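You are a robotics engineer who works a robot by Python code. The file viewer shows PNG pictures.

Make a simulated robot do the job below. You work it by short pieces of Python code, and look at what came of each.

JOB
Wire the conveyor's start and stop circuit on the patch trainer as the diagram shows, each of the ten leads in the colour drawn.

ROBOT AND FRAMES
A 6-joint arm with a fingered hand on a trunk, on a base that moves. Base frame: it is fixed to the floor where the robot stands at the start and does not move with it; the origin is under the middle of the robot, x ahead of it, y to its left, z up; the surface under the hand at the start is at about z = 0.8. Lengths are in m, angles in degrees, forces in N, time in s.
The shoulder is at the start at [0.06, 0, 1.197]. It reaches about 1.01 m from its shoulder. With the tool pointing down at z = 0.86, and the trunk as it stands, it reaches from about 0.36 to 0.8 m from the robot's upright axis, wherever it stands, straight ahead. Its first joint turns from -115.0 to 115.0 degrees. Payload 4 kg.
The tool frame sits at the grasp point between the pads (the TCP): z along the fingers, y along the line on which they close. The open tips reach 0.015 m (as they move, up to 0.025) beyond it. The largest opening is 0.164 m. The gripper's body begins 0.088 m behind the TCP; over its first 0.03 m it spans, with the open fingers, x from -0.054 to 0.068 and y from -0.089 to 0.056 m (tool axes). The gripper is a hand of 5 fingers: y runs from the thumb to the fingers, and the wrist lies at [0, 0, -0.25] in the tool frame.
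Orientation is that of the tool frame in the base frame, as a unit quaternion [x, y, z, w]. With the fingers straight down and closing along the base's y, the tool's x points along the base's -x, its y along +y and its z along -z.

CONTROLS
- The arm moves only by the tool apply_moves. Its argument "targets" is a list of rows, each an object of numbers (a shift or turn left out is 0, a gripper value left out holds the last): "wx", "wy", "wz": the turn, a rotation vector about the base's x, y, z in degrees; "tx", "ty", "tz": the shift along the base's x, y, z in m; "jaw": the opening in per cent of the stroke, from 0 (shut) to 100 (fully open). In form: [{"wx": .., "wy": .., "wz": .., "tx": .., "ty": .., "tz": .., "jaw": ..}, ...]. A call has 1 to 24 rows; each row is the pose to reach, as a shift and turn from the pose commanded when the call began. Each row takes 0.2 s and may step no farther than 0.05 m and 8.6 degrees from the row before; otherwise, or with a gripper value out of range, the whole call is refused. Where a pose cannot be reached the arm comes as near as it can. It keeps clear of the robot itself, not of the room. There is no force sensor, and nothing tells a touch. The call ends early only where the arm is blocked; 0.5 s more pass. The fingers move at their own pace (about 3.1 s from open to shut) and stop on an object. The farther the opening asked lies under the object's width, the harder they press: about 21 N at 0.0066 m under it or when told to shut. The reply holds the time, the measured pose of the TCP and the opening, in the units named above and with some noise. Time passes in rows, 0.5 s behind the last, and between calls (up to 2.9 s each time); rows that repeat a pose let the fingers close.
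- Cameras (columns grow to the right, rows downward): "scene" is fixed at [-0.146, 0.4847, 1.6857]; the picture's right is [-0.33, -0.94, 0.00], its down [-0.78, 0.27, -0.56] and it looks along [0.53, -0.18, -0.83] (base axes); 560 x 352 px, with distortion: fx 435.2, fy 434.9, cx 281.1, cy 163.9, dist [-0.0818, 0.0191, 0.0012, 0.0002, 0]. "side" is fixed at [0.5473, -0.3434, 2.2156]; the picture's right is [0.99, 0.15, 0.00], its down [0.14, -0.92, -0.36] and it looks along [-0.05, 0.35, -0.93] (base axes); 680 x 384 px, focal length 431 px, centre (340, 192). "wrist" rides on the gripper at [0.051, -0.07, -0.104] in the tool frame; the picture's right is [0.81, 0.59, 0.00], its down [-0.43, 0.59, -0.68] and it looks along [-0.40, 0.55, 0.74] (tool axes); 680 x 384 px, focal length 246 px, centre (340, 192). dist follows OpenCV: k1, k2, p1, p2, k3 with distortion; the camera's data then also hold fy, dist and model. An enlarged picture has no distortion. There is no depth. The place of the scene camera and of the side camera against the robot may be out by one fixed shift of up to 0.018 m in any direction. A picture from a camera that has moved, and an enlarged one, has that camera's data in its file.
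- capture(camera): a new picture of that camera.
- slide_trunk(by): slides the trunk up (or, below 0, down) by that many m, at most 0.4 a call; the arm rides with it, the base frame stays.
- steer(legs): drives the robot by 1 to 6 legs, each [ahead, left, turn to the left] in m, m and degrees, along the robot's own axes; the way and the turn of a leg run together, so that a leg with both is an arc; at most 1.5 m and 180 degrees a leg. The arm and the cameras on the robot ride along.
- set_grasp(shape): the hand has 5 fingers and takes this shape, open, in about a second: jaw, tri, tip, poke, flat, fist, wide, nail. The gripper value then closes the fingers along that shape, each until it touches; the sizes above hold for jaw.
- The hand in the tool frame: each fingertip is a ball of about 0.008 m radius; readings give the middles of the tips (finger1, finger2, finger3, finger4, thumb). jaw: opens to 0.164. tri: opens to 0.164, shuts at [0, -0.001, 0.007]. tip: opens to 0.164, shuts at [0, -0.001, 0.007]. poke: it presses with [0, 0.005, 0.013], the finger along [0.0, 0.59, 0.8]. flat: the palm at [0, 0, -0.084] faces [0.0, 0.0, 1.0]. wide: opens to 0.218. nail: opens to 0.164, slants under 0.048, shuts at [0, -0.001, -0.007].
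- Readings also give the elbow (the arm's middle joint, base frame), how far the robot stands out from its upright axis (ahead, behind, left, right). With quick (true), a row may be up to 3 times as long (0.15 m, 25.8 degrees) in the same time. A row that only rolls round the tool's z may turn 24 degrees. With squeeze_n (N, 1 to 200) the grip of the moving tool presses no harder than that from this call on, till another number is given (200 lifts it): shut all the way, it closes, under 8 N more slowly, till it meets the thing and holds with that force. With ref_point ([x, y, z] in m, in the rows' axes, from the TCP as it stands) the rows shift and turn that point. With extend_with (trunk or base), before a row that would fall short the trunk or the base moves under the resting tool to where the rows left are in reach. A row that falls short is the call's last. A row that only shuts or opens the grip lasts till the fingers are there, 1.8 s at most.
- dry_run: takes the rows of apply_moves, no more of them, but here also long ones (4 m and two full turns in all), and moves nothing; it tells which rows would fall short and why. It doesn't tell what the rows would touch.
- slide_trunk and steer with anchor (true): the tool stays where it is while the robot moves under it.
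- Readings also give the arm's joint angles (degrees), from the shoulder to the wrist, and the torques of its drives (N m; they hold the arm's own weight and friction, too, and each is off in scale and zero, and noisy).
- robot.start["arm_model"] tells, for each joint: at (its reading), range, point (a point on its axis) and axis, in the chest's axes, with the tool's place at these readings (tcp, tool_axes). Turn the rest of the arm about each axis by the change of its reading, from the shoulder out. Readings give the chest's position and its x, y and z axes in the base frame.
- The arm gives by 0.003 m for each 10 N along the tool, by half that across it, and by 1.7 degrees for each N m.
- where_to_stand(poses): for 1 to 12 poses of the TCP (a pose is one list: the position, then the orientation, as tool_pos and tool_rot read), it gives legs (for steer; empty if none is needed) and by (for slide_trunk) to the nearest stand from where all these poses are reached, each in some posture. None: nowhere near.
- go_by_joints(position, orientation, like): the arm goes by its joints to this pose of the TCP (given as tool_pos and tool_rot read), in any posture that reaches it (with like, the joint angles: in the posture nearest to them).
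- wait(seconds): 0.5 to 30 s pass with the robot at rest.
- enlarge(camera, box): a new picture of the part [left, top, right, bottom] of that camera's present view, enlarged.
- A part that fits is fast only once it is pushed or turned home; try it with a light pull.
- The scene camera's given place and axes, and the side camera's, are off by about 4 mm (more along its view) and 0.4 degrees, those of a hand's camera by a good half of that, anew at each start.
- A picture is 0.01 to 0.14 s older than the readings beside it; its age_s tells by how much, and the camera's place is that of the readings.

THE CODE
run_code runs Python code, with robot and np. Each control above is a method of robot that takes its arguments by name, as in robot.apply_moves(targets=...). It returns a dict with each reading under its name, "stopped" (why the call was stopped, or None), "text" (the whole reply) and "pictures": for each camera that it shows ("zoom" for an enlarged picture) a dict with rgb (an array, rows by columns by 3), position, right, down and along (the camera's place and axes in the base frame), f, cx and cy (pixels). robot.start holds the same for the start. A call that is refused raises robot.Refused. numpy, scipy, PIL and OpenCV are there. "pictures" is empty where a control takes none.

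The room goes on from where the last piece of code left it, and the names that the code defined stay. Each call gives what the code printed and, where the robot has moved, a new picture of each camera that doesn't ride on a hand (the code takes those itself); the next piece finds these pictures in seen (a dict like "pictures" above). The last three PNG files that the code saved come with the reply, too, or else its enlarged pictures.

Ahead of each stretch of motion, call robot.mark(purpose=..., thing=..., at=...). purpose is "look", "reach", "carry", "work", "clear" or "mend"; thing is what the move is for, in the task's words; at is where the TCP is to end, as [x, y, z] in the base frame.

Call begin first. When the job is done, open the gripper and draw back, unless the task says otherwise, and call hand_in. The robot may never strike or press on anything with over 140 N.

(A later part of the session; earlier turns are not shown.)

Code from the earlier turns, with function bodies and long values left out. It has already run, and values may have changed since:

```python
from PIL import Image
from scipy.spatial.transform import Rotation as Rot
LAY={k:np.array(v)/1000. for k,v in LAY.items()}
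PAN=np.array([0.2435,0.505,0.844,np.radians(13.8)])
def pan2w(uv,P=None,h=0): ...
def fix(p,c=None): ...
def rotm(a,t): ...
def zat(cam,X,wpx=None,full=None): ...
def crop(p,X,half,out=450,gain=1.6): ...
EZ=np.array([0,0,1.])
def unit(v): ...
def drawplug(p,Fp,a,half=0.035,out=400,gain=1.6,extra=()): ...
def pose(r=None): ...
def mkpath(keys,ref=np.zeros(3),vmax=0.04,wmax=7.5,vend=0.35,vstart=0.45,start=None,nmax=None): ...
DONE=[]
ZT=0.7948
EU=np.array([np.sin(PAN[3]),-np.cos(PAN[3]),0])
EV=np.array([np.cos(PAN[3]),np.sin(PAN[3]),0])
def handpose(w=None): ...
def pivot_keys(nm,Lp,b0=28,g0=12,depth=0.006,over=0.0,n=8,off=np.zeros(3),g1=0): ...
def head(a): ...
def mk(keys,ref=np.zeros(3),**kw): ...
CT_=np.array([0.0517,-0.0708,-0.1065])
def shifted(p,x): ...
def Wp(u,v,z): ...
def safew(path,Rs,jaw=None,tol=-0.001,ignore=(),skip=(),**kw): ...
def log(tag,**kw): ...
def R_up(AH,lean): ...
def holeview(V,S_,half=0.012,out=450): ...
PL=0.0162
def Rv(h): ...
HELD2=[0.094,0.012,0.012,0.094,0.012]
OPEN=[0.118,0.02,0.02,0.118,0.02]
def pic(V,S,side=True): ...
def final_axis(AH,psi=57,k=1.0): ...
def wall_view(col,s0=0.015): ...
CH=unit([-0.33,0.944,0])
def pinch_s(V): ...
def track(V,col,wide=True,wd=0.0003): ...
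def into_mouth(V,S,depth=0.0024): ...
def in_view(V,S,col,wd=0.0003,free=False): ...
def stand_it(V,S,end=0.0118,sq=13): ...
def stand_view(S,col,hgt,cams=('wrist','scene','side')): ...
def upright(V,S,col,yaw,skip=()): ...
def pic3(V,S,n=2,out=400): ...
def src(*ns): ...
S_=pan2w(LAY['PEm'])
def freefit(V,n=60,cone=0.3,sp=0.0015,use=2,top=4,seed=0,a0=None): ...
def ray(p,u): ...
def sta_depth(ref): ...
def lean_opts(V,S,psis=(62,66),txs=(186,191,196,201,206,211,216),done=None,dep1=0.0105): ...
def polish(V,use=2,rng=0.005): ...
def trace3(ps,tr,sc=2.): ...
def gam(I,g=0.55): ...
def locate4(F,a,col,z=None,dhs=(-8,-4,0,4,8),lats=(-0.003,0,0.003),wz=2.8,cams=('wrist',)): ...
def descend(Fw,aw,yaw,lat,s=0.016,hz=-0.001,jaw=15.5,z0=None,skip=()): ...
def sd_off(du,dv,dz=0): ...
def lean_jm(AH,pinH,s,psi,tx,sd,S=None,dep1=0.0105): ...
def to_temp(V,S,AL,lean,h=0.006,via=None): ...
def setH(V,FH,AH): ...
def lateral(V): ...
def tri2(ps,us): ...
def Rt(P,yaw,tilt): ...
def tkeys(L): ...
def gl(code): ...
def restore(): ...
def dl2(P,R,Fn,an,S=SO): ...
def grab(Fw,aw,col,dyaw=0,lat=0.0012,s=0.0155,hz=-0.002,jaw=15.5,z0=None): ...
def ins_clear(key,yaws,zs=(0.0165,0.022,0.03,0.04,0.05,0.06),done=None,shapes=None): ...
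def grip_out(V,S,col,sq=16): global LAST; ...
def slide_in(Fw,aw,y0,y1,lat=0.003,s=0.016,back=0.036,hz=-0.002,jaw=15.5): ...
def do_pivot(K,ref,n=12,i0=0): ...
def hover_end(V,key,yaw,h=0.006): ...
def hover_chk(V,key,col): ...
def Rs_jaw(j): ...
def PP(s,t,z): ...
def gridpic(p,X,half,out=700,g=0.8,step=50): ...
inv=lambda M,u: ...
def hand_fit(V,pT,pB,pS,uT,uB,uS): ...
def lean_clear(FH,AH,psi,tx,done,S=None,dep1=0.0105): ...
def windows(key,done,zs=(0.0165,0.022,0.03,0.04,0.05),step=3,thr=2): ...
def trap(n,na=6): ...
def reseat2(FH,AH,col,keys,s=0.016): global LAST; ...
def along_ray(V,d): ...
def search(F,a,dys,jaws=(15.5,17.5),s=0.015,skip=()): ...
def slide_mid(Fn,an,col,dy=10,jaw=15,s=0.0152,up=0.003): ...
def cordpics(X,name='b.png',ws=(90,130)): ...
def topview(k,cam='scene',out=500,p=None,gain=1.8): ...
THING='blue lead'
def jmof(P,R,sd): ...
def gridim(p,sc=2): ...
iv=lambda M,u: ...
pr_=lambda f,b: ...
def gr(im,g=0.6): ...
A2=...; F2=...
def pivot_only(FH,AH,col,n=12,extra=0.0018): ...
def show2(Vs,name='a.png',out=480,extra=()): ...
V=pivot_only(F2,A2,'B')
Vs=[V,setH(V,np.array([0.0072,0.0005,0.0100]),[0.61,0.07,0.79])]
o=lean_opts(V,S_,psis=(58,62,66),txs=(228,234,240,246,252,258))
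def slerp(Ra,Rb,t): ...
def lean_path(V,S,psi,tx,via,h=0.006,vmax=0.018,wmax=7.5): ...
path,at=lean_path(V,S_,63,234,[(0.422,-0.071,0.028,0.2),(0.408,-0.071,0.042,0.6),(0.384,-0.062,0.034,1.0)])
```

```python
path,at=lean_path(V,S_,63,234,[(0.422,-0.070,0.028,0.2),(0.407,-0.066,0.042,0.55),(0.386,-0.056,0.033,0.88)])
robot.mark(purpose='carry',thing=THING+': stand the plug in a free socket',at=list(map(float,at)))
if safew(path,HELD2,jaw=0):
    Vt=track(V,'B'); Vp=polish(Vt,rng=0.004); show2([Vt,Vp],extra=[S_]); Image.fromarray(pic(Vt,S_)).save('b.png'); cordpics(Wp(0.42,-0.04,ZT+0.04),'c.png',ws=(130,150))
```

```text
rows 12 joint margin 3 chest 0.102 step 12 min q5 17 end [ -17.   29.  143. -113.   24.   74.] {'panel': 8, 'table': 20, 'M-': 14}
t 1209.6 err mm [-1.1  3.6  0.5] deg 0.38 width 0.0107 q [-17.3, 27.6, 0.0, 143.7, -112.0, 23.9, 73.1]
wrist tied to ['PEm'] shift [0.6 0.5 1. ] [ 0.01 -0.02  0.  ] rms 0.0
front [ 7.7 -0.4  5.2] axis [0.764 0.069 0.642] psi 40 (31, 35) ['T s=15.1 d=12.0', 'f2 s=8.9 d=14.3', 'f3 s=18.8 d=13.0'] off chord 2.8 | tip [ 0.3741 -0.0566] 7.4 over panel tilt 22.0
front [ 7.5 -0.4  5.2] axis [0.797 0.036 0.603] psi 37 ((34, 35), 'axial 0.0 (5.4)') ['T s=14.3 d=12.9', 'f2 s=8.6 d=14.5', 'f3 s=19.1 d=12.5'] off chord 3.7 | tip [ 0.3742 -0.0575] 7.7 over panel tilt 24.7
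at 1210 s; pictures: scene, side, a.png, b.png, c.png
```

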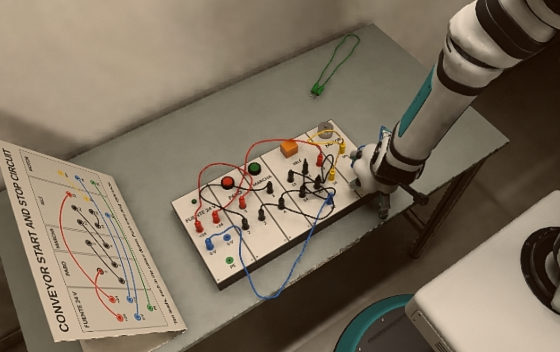

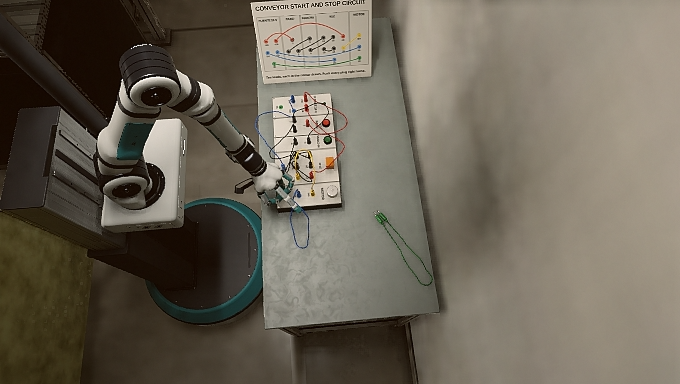

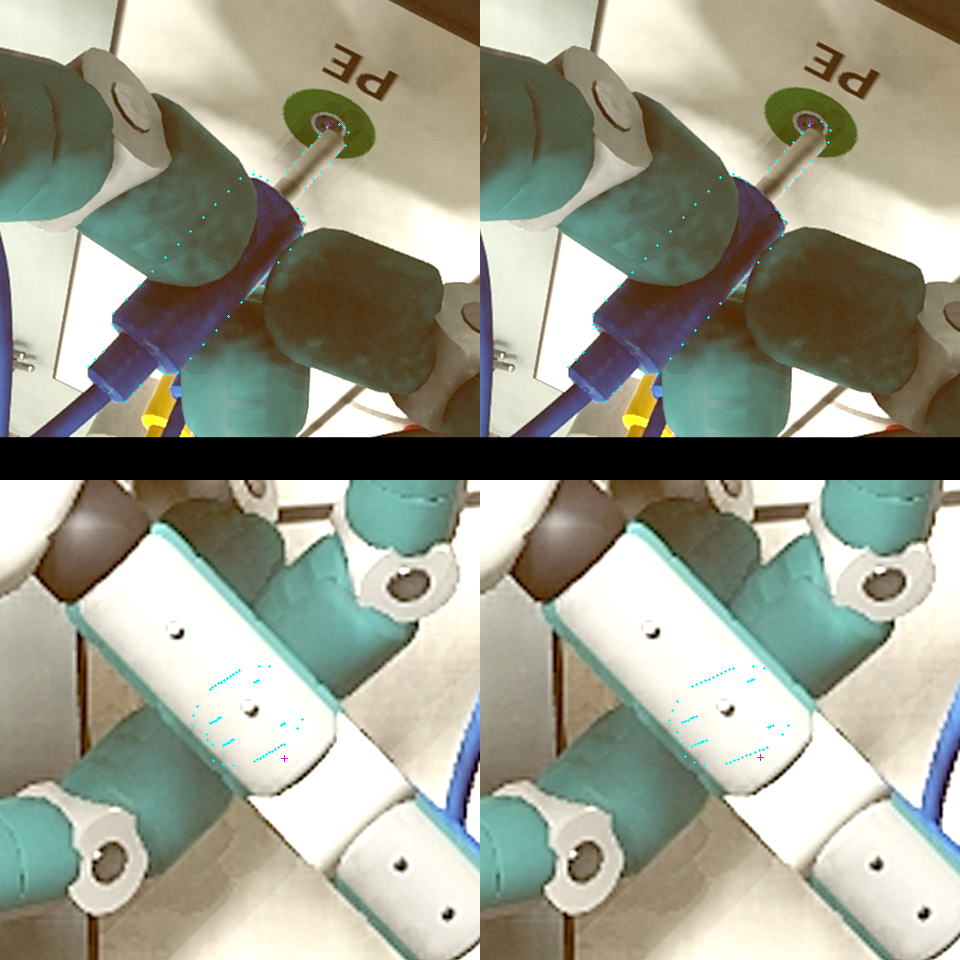

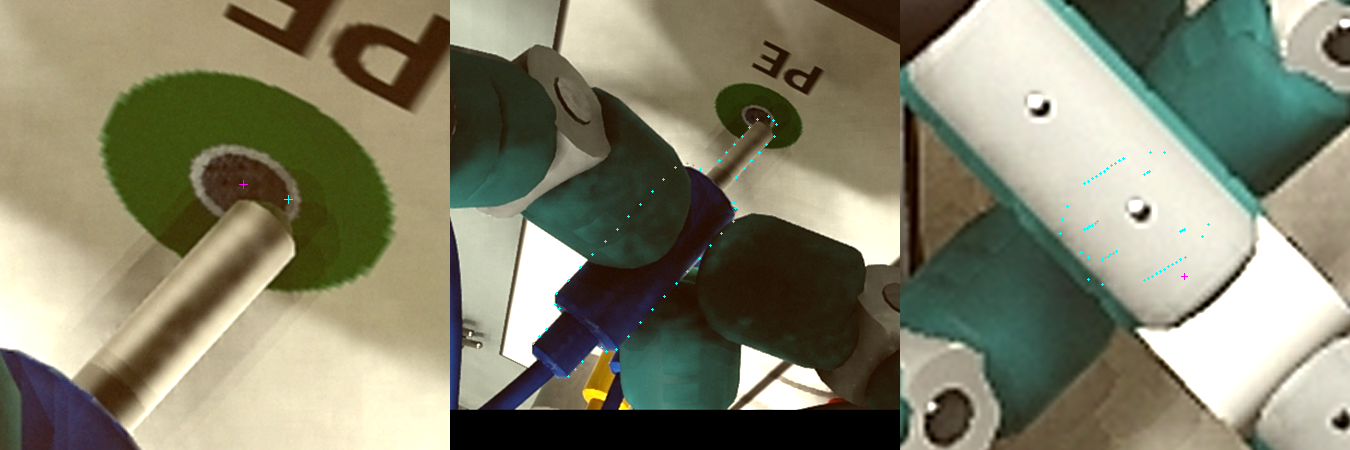

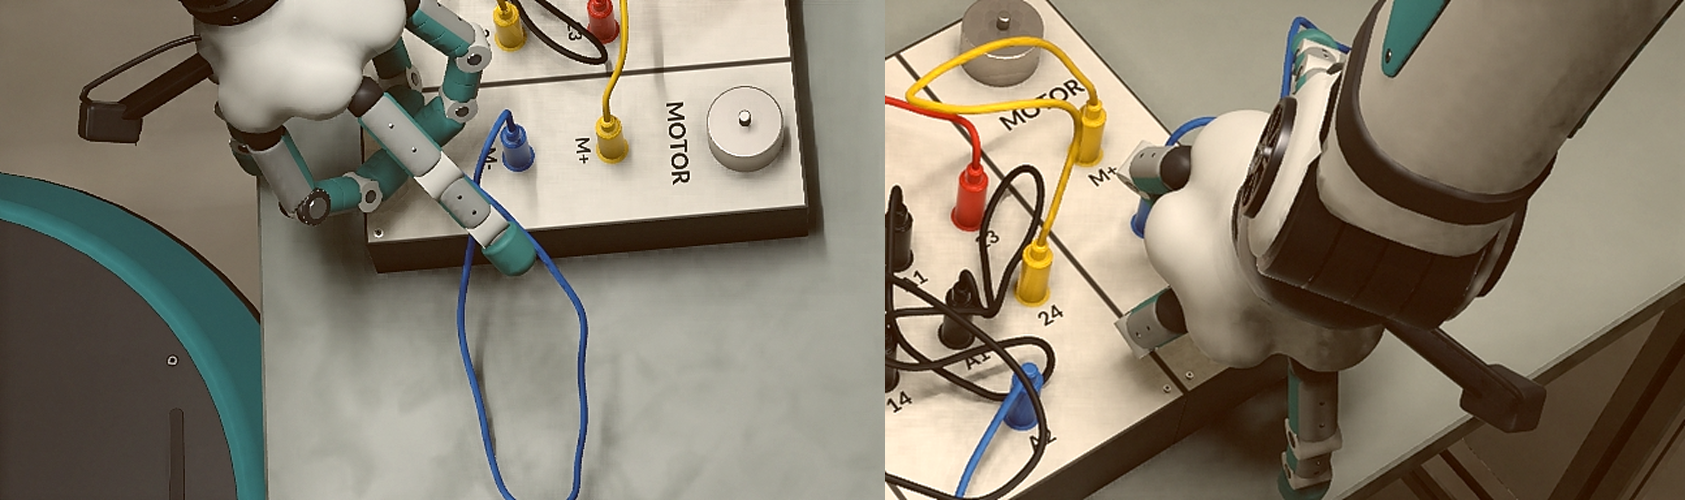

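```python
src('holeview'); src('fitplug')
for d in (0,0.001,0.002,0.003):
    Vx=along_ray(Vt,d)
Vq=along_ray(Vt,0.0015); show2([Vt,Vq],extra=[S_]); Image.fromarray(np.hstack([holeview(v,S_,out=500) for v in (Vt,Vq)])).save('b.png')
```

```text
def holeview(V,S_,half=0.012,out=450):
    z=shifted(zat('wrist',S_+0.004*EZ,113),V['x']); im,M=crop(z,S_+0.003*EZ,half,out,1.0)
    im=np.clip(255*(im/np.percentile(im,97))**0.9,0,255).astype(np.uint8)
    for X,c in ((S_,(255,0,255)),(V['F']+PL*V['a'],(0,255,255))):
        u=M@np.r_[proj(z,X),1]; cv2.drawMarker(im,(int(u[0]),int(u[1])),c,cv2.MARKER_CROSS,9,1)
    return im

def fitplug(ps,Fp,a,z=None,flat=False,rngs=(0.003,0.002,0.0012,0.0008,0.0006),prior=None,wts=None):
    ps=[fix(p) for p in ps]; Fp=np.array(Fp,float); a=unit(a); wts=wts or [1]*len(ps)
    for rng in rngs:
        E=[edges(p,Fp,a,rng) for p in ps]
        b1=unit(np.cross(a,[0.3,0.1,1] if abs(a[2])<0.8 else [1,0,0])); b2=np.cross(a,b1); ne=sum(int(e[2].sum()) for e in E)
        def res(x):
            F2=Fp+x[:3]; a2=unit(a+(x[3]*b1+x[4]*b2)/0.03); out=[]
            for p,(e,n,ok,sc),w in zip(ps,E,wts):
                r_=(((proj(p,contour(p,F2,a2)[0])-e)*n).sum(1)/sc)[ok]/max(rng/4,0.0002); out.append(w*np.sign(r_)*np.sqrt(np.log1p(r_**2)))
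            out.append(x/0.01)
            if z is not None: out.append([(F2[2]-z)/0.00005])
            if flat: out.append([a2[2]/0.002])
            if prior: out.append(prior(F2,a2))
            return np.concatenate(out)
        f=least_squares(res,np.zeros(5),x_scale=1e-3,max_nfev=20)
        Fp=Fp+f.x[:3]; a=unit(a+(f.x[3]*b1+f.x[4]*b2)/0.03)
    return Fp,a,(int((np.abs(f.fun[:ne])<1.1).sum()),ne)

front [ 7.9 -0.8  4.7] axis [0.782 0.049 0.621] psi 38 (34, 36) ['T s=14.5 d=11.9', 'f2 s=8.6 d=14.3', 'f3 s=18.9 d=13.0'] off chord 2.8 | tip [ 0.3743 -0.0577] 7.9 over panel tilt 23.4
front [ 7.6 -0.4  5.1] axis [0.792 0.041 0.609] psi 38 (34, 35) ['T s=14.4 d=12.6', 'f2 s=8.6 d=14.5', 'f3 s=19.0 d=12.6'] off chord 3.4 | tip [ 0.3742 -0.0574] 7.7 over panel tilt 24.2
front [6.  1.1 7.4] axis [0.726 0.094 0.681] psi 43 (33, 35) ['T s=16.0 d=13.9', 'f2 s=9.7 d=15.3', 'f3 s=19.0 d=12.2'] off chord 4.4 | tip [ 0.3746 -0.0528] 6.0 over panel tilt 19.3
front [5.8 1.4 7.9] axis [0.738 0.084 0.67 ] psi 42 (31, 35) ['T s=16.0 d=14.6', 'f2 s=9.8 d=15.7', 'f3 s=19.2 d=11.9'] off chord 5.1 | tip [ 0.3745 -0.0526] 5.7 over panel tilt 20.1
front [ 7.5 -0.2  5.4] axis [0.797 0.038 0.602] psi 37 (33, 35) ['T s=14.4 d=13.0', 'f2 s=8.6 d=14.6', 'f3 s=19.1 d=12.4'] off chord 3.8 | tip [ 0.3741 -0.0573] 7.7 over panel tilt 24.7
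at 1210 s; pictures: a.png, b.png
```

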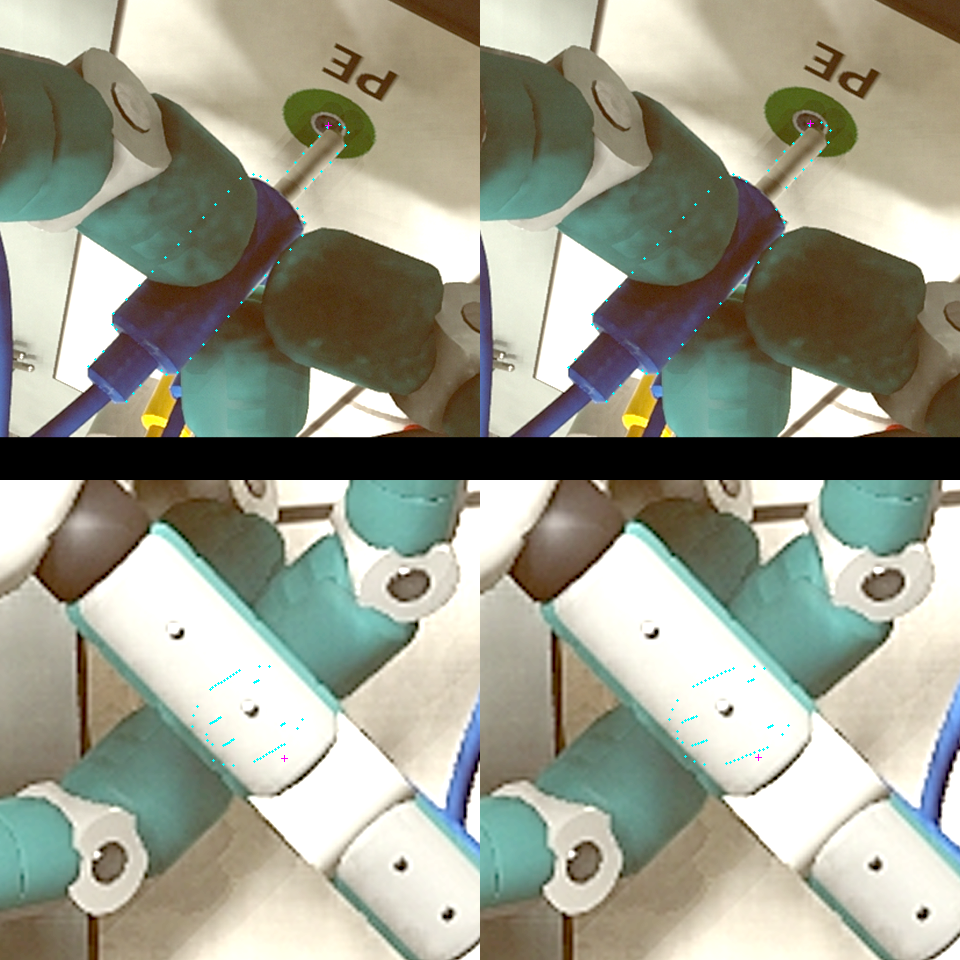

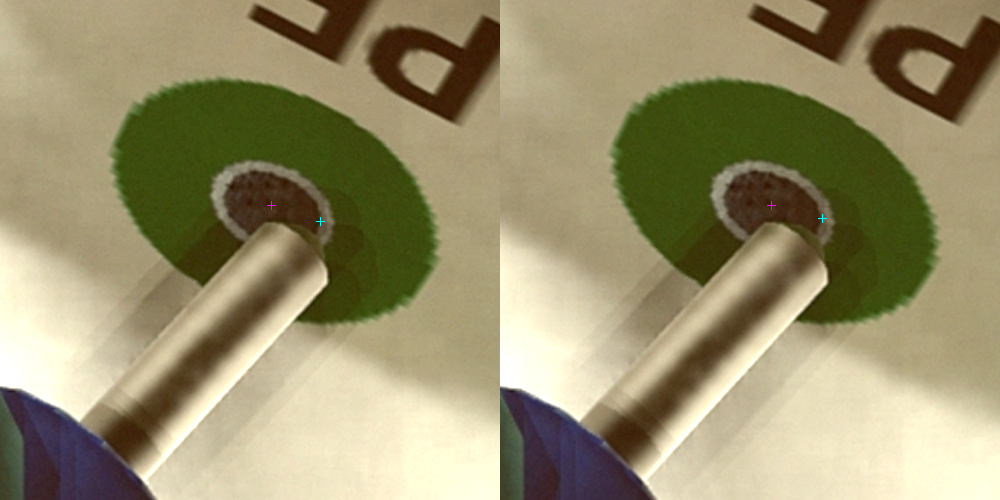

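```python
s=pinch_s(V); pin=V['FH']-s*V['AH']; a=rotm(CH,np.radians(3.3))@V['AH']; Vq=setH(Vt,pin+s*a,a)
z=shifted(zat('wrist',S_+0.004*EZ,113),Vt['x']); im,M=crop(z,S_+0.003*EZ,0.012,500,1.0); r=ray(z,iv(M,(313,236)))
T=Vq['F']+PL*Vq['a']; Tn=z['position']+r*((T-z['position'])@r); print(np.round((Tn-T)*1000,1))
Tn=Tn+0.0007*r
B=Vq['F']-0.038*Vq['a']; a=unit(Tn-B); Vq=setH(Vt,Vt['R'].T@(Tn-PL*a-Vt['ph']),Vt['R'].T@a)
show2([Vt,Vq],extra=[S_])
```

```text
front [7.9 0.2 4.7] axis [0.739 0.094 0.667] psi 42 (31, 35) ['T s=15.4 d=11.9', 'f2 s=8.9 d=13.5', 'f3 s=18.4 d=12.9'] off chord 1.7 | tip [ 0.3734 -0.0559] 7.6 over panel tilt 20.4
[ 0.3 -0.6  0.1]
front [7.5 0.1 5.3] axis [0.728 0.092 0.68 ] psi 43 (31, 35) ['T s=15.5 d=12.0', 'f2 s=9.2 d=13.9', 'f3 s=18.4 d=12.9'] off chord 2.1 | tip [ 0.374  -0.0553] 7.2 over panel tilt 19.4
at 1210 s; pictures: a.png
```

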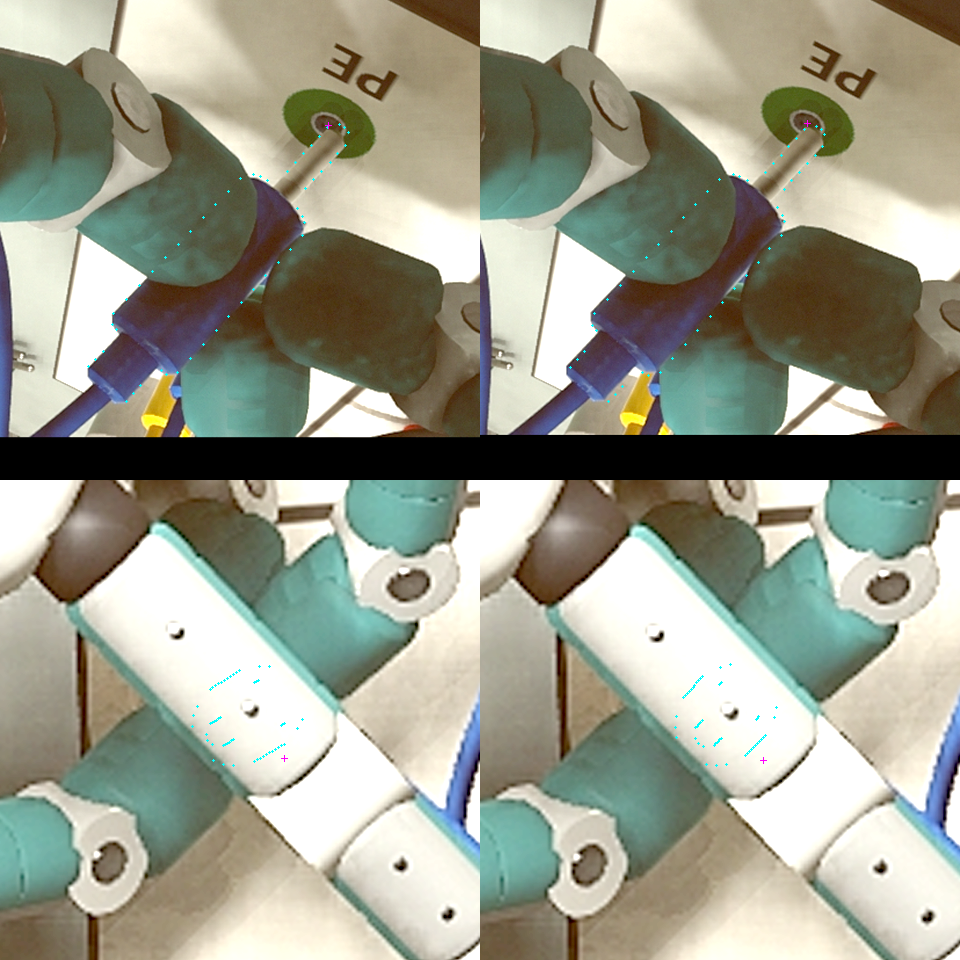

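```python
V=Vq; A0=V['AH']; into_mouth(V,S_); Vm=in_view(V,S_,'B'); im1=holeview(Vm,S_,out=600); log('mouth')
Image.fromarray(np.hstack([im1,gam(drawplug(Vm['L'][0],Vm['F'],Vm['a'],0.036,600,2.0,extra=[S_]),0.7)])).save('a.png')
```

```text
t 1210.7 width 0.0107 
wrist tied to ['PEm'] shift [-0.1 -0.5 -0.4] [-0.01  0.01 -0.01] rms 0.0
front [ 7.3 -0.1  5.9] axis [0.769 0.085 0.634] psi 39 (30, 31) ['T s=15.4 d=12.5', 'f2 s=9.0 d=14.9', 'f3 s=18.8 d=13.1'] off chord 3.7 | tip [ 0.3753 -0.0476] -2.7 over panel tilt 22.8
mouth tips R [93.9 11.2 13.3 94.2 12.4] z [ 4.7 -9.2 -7.8  4.3 -7.7] az [ -18.   50.  122. -162.  -90.] tq [-0.81, -15.55, -0.91, -0.54, -0.14, 0.74, -0.01]
at 1211 s; pictures: scene, side, a.png
```

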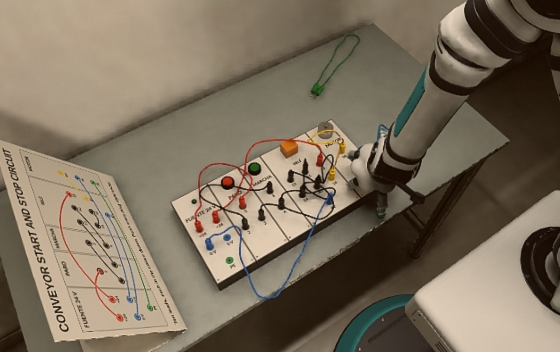

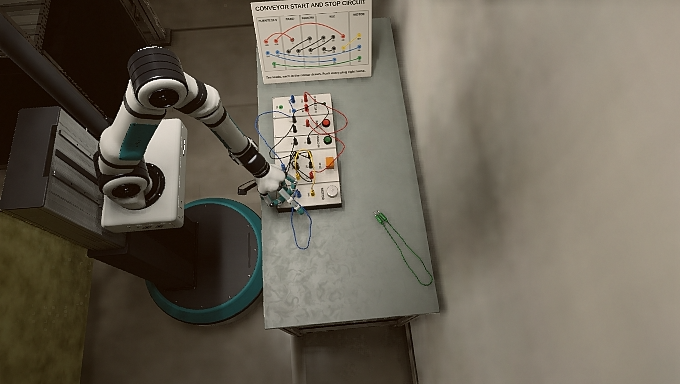

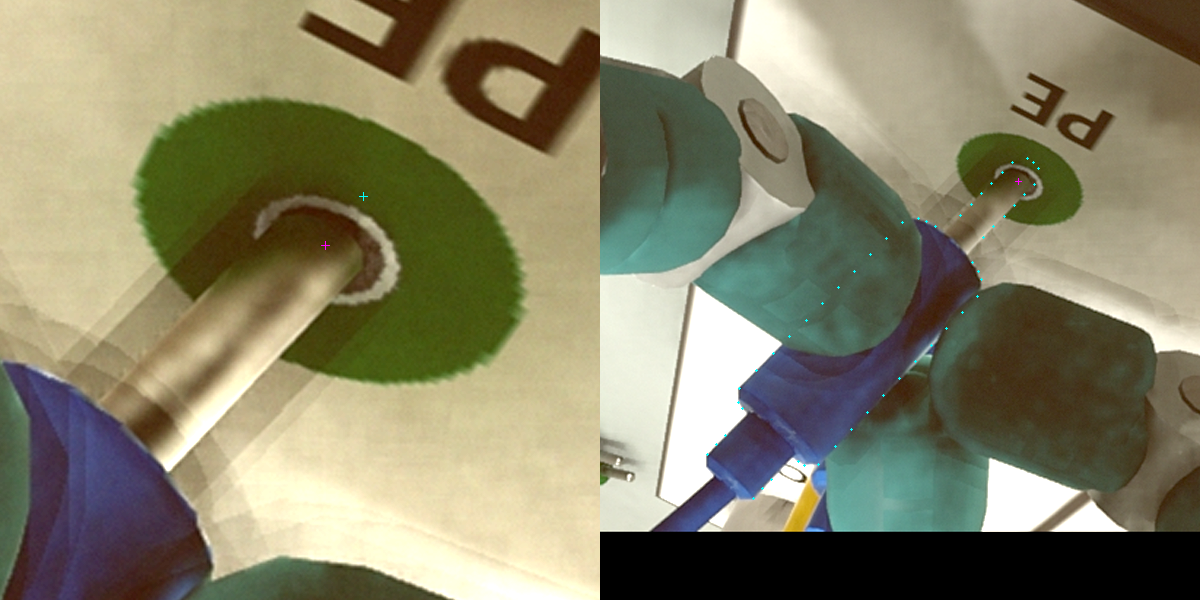

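```python
V=Vm; stand_it(V,S_,0.0118); V=in_view(V,S_,'B'); log('stood')
Image.fromarray(np.hstack([holeview(V,S_,out=600),gam(drawplug(V['L'][0],V['F'],V['a'],0.036,600,2.0,extra=[S_]),0.7)])).save('a.png')
windows('PEm',DONE)
```

```text
t 1212.8 width 0.0074 
no sockets seen
front [ 2.4 -0.2  8.7] axis [0.44  0.059 0.896] psi 64 (19, 20) ['T s=16.7 d=10.8', 'f2 s=15.6 d=12.6', 'f3 s=17.3 d=11.9'] off chord 2.0 | tip [ 0.3755 -0.0465] -10.5 over panel tilt 3.9
stood tips R [93.7  7.5 12.6 94.  10.7] z [  5.3 -10.3  -6.7   5.2  -8. ] az [ -18.   49.  123. -162.  -91.] tq [-0.77, -14.92, -0.83, -0.95, -0.05, 0.08, -0.02]
PEm [] [(27, 2), (30, 6), (33, 10), (36, 11), (39, 12), (42, 10), (45, 8), (48, 7), (51, 6), (54, 5), (57, 5), (60, 2), (84, 2), (87, 7), (90, 12), (93, 11), (96, 5), (171, 2), (174, 6), (177, 10), (180, 11), (183, 10), (186, 8), (189, 6), (192, 3), (240, 3), (243, 6), (246, 8), (249, 10), (252, 11), (255, 12), (258, 10), (261, 8), (264, 7), (267, 6), (270, 5), (273, 5), (276, 2), (300, 2), (303, 7), (306, 12), (309, 11), (312, 5)]
at 1213 s; pictures: scene, side, a.png
```

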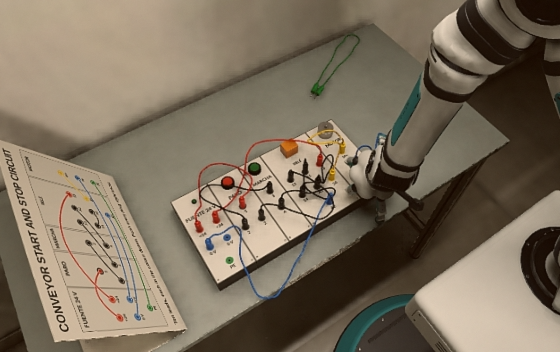

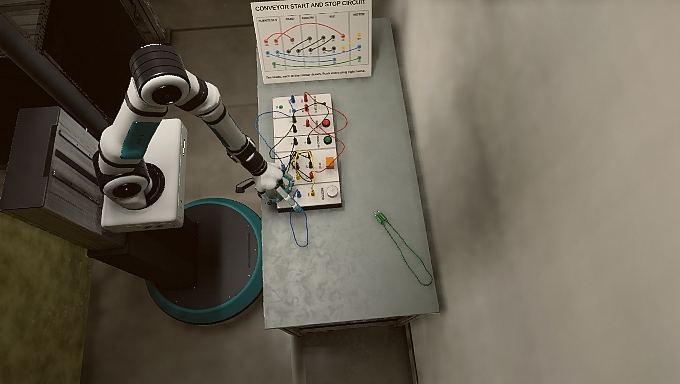

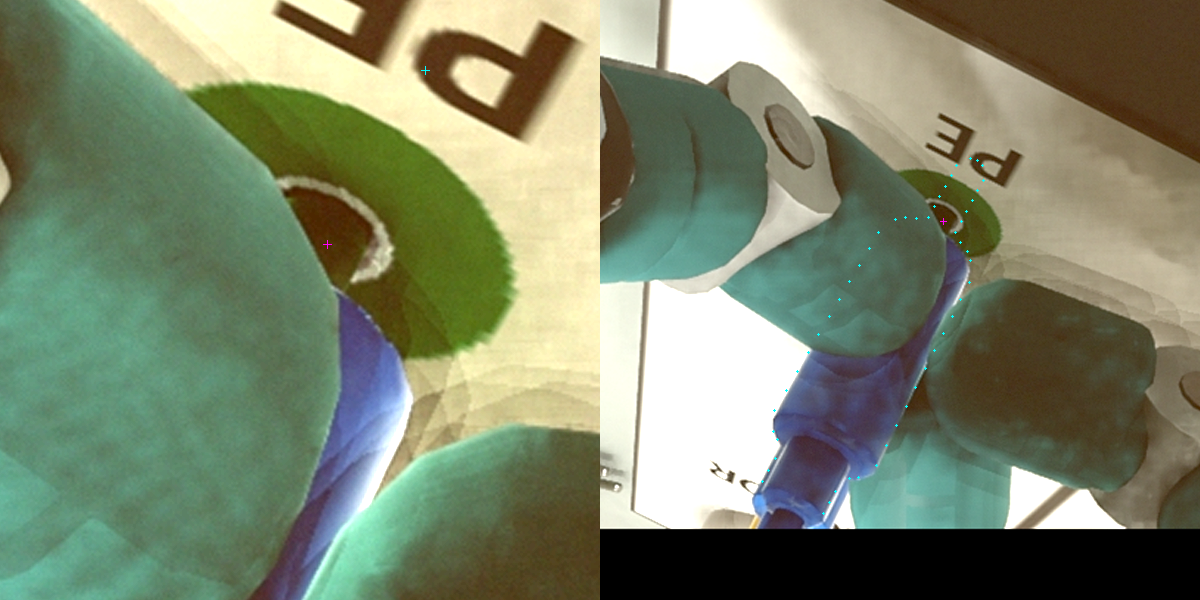

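```python
V2=upright(V,S_,'B',247)
if V2 is not None:
    V=V2; Image.fromarray(pic3(V,S_,3)).save('c.png')
X=Wp(0.08,-0.02,PAN[2]+0.03); pS=fix(zat('side',X,130)); pC=fix(zat('scene',X,210))
Image.fromarray(gridim(pS)).save('a.png'); Image.fromarray(gridim(pC)).save('b.png')
```

```text
rows 8 joint margin 5 chest 0.117 step 53 min q5 10 end [ -4.  30. 130.   0.  20. -64.] {'panel': 4, 'table': 16, 'A2': 19, '24': 23, 'M-': 10}
NOT RUN
at 1213 s; pictures: a.png, b.png
```

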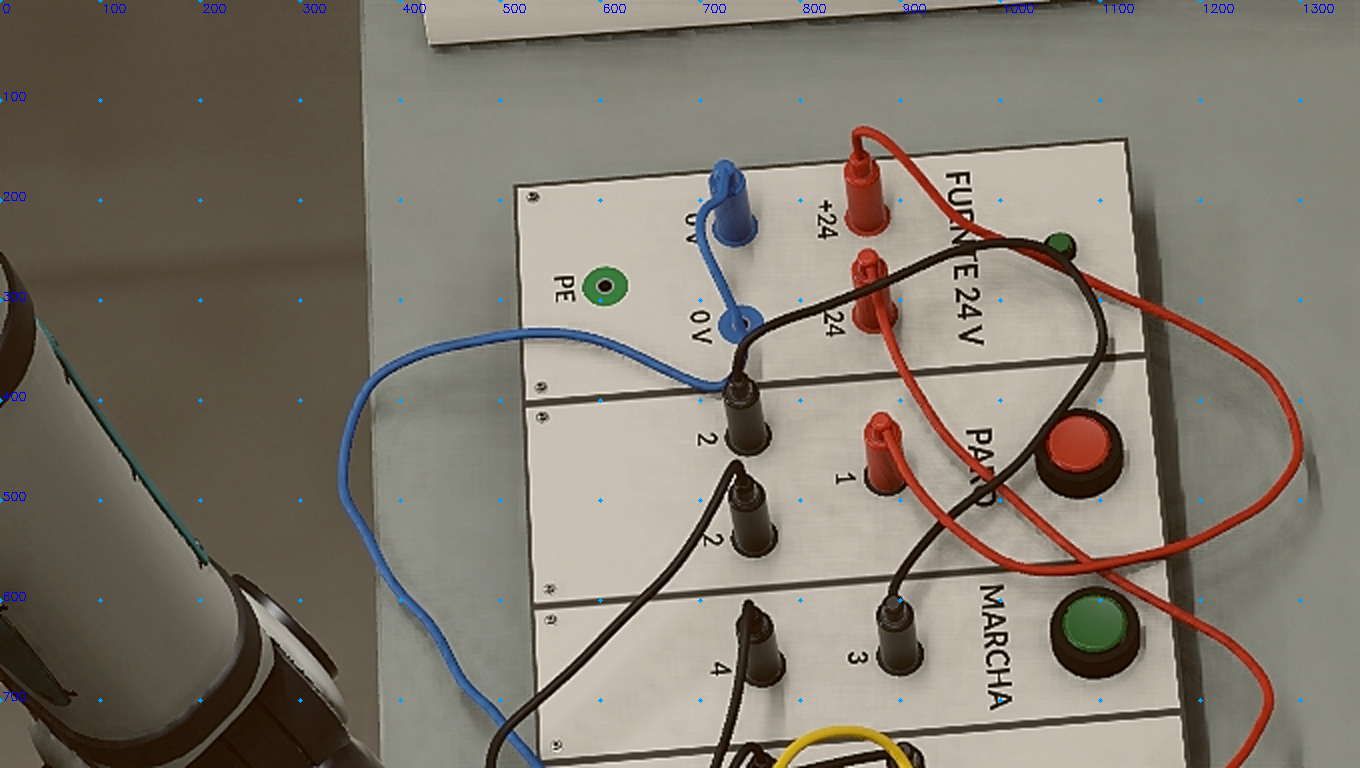

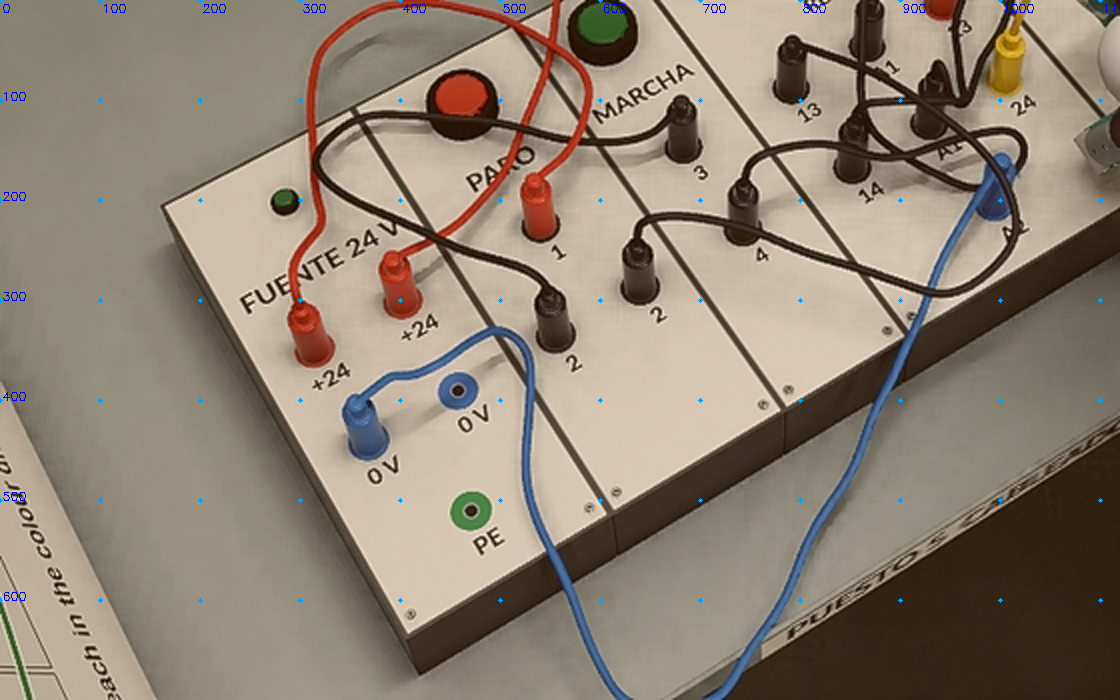

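```python
def upright2(V,S,col,yaw,wmax=3.6,skip=()):
    o=V['ph']-pose()[0]; hgt=(V['F']-S)[2]; ref=np.array([0,0,-0.007]); Pg=S+(hgt+0.0262)*EZ; R1=Rv(yaw); cur=V['ph']+V['R']@ref
    robot.mark(purpose='reach',thing=THING+': grip the standing plug from above',at=list(map(float,Pg-R1@ref)))
    path=[(pose()[0]+0.001*EZ,pose()[1])]+mkpath([(0.5*(cur+Pg)+0.001*EZ-o,Rot.from_matrix([V['R'],R1]).mean().as_matrix()),(Pg-o,R1)],ref,vmax=0.005,wmax=wmax,vstart=0.5,vend=0.5)
    if not safew(path,OPEN,jaw=15,skip=skip): return None
    return stand_view(S,col,hgt)
V2=upright2(V,S_,'B',247)
if V2 is not None:
    V=V2; Image.fromarray(pic3(V,S_,3)).save('c.png'); cordpics(Wp(0.42,-0.04,ZT+0.04),'b.png',ws=(130,150))
tS=[(726,172),(722,195),(704,215),(703,245),(720,285),(738,325),(743,355),(735,380),(712,386),(675,370),(620,345),(560,333),(500,335),(430,352),(378,378),(352,420),(343,480),(358,535),(395,590),(440,645),(470,690),(510,730),(540,765)]
tC=[(360,402),(375,390),(392,376),(420,374),(450,358),(480,337),(500,330),(520,343),(530,380),(527,440),(528,495),(548,550),(578,610),(600,665),(625,698),(665,712),(715,697),(760,640),(795,590),(815,530),(850,480),(875,415),(905,350)]
BA=trace3([pS,pC],[np.array(tS,float),np.array(tC,float)]); print(np.round(BA[::10]*1000).astype(int))
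kS=[(738,378),(740,350),(760,325),(810,305),(870,288),(930,262),(990,243),(1050,250),(1090,285),(1102,340),(1075,400),(1020,460),(960,510),(910,560),(893,595)]
kC=[(550,292),(535,275),(500,260),(450,243),(400,220),(350,198),(320,172),(325,140),(365,117),(430,117),(500,128),(570,140),(630,140),(665,125),(682,103)]
KB=trace3([pS,pC],[np.array(kS,float),np.array(kC,float)]); print(np.round(KB[::14]*1000).astype(int))
```

```text
rows 11 joint margin 5 chest 0.117 step 29 min q5 10 end [ -4.  30. 130.   0.  20. -64.] {'panel': 4, 'table': 16, 'A2': 19, '24': 23, 'M-': 10}
t 1216.0 err mm [-0.4  0.  -0.1] deg 0.26 width 0.0243 q [-3.8, 29.1, 0.0, 130.5, 0.0, 20.4, -63.6]
wrist tied to ['PEf'] shift [-0.1 -0.1 -0.3] [-0.01  0.    0.01] rms 0.0
front [-0.4 -1.1 16.6] axis [-0.002  0.024  1.   ] psi 89 (26, 26) ['T s=24.3 d=18.0', 'f2 s=23.6 d=21.5', 'f3 s=23.6 d=21.4'] off chord -5.3 | tip [ 0.3757 -0.047 ] -10.0 over panel tilt 1.4
[[   1    1   36    1]
 [  22   -6   46    0]
 [  39   -8   47    0]
 [  50   -3   39    0]
 [  60    1   30    0]
 [  68    0   15    0]
 [  66  -14    4    0]
 [  59  -26    7    0]
 [  50  -40    6    0]
 [  42  -54    2    0]
 [  38  -69    1    0]
 [  37  -84    0    0]
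 [  36 -100   -5    0]
 [  34 -116  -14    0]
 [  35 -131  -24    0]
 [  43 -141  -33    0]
 [  55 -147  -40    0]
 [  70 -148  -43    0]
 [  95 -141  -30    0]
 [ 118 -131  -16    1]
 [ 126 -124  -27    0]
 [ 134 -117  -38    0]
 [ 148 -109  -39    0]
 [ 177  -96  -10    0]
 [ 191  -86   -7    0]]
[[ 86   1  39   0]
 [ 79   6  55   0]
 [ 70  20  53   0]
 [ 62  35  46   0]
 [ 55  50  42   0]
 [ 48  64  39   0]
 [ 40  79  36   0]
 [ 35  95  31   0]
 [ 40 110  32   0]
 [ 44 122  18   1]
 [ 59 127  14   0]
 [ 75 123  11   0]
 [ 89 113  10   0]
 [102 102  10   0]
 [114  90  11   0]
 [125  77  13   0]
 [137  64  16   0]
 [151  53  19   0]]
at 1216 s; pictures: scene, side, c.png, b.png
```

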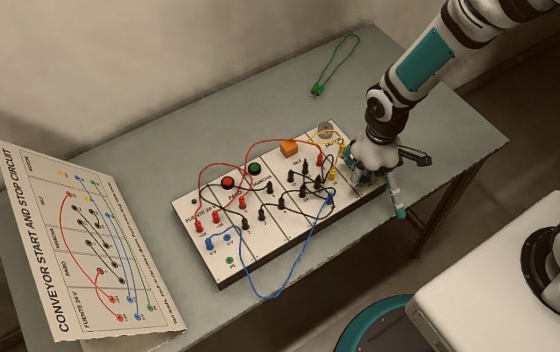

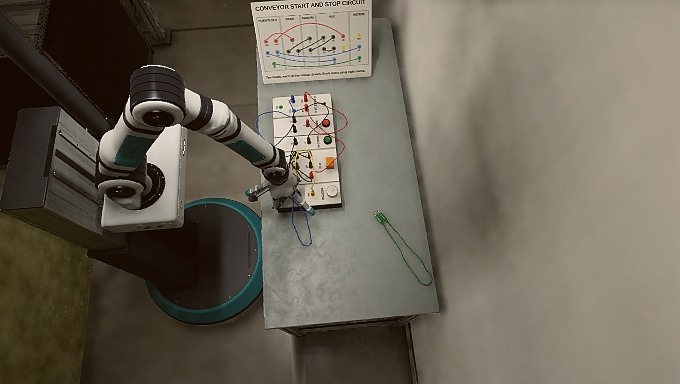

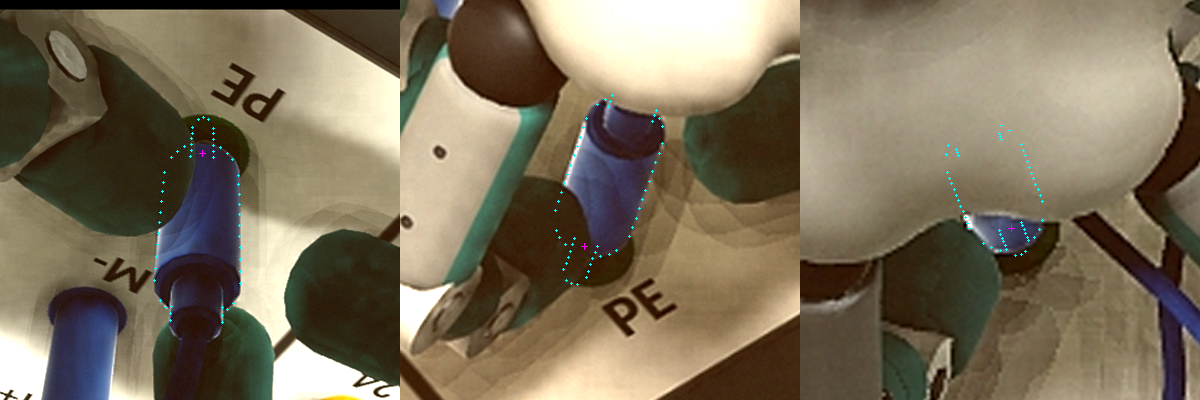

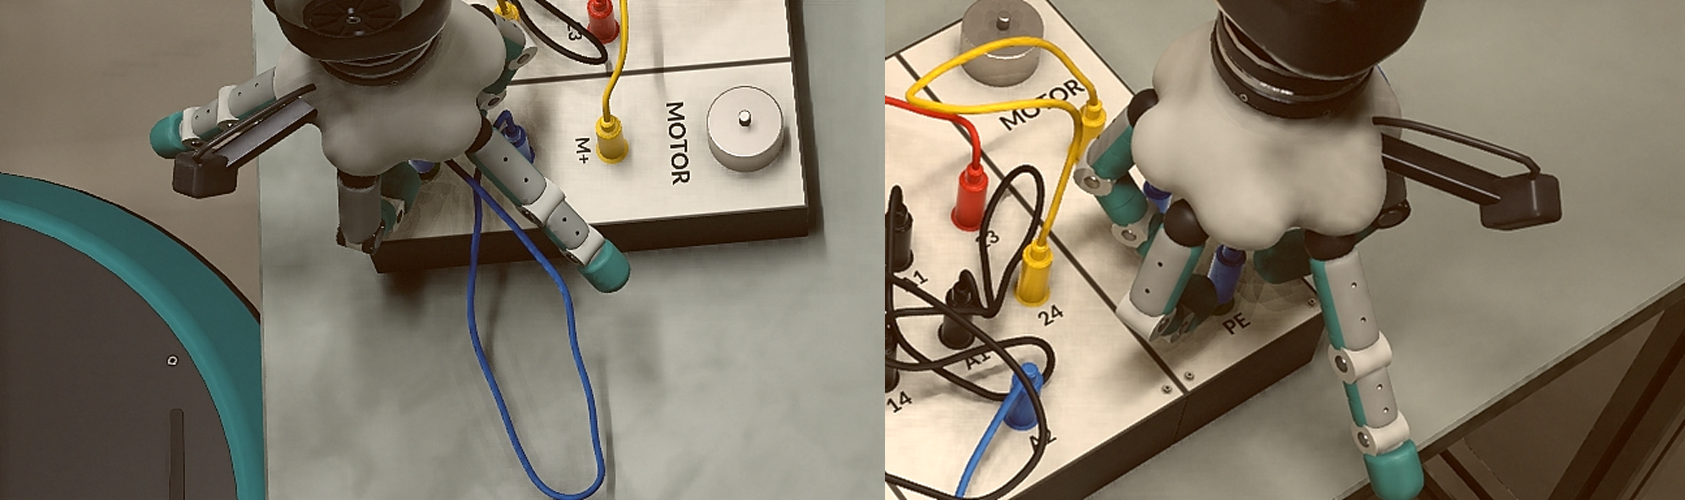

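```python
V=grip_out(V,S_,'B'); S0=pan2w(LAY['0Vr'])
tipH=V['FH']+PL*V['AH']; R1=Rv(168); end=S0+0.05*EZ-R1@tipH+0.003*EV
keys=[(Wp(u,v,PAN[2]+z),Rv(y)) for u,v,z,y in [(0.373,-0.058,0.105,243),(0.315,-0.09,0.19,222),(0.19,-0.10,0.262,194),(0.068,-0.06,0.28,173),(0.042,-0.006,0.17,168)]]+[(end,R1)]
robot.mark(purpose='carry',thing=THING+' to socket 0V',at=list(map(float,S0+0.04*EZ)))
if safew(mk(keys,vmax=0.042,wmax=8.4,vend=0.25),HELD2,jaw=0):
    V=hover_chk(V,'0Vr','B'); cordpics(Wp(0.2,-0.03,PAN[2]+0.03),'b.png',ws=(260,330))
    Image.fromarray(gam(zat('wrist',S0+0.03*EZ,260)['rgb'],0.7)).save('c.png')
```

```text
centre [ 0.1 -1.8  2.6]
shut 1217.6 0.0074
t 1218.8 width 0.0075 
wrist tied to ['PEm', 'PEf'] shift [-0.4  0.2 -0.2] [ 0.02  0.01 -0.05] rms 0.1
front [ 0.5  0.8 18.6] axis [0.029 0.02  0.999] psi 88 ((24, 25), 'axial 0.0 3.6') ['T s=25.6 d=11.5', 'f2 s=25.9 d=12.0', 'f3 s=25.9 d=13.4'] off chord -3.7 | tip [ 0.3761 -0.049 ] 9.4 over panel tilt 2.1
front [ 0.5  0.8 18.6] axis [0.029 0.02  0.999] psi 88 ((24, 25), 'axial 0.0 3.6') ['T s=25.6 d=11.5', 'f2 s=25.9 d=12.0', 'f3 s=25.9 d=13.4'] off chord -3.7 | tip [ 0.3761 -0.049 ] 9.4 over panel tilt 2.1
rows 19 joint margin 11 chest 0.119 step 13 min q5 25 end [-40.  40.  97.  -0.  43.  52.] {'M-': 26}
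t 1223.2 err mm [1.  1.3 0.9] deg 0.46 width 0.0074 q [-40.0, 39.1, 0.0, 96.8, -0.2, 44.2, 52.0]
wrist tied to ['PEf', '0Vr'] shift [-1.  -0.8 -0.2] [-0.01  0.03  0.03] rms 0.2
front [ 1.4  1.4 19.2] axis [0.038 0.018 0.999] psi 88 ((28, 29), 'axial -0.0 3.7') ['T s=27.6 d=12.3', 'f2 s=27.5 d=10.4', 'f3 s=26.6 d=13.3'] off chord -4.5 | tip [0.0382 0.0032] 49.7 over panel tilt 2.1
tip off the hole [-1.9  3.2 49.7]
at 1223 s; pictures: scene, side, a.png, b.png, c.png
```

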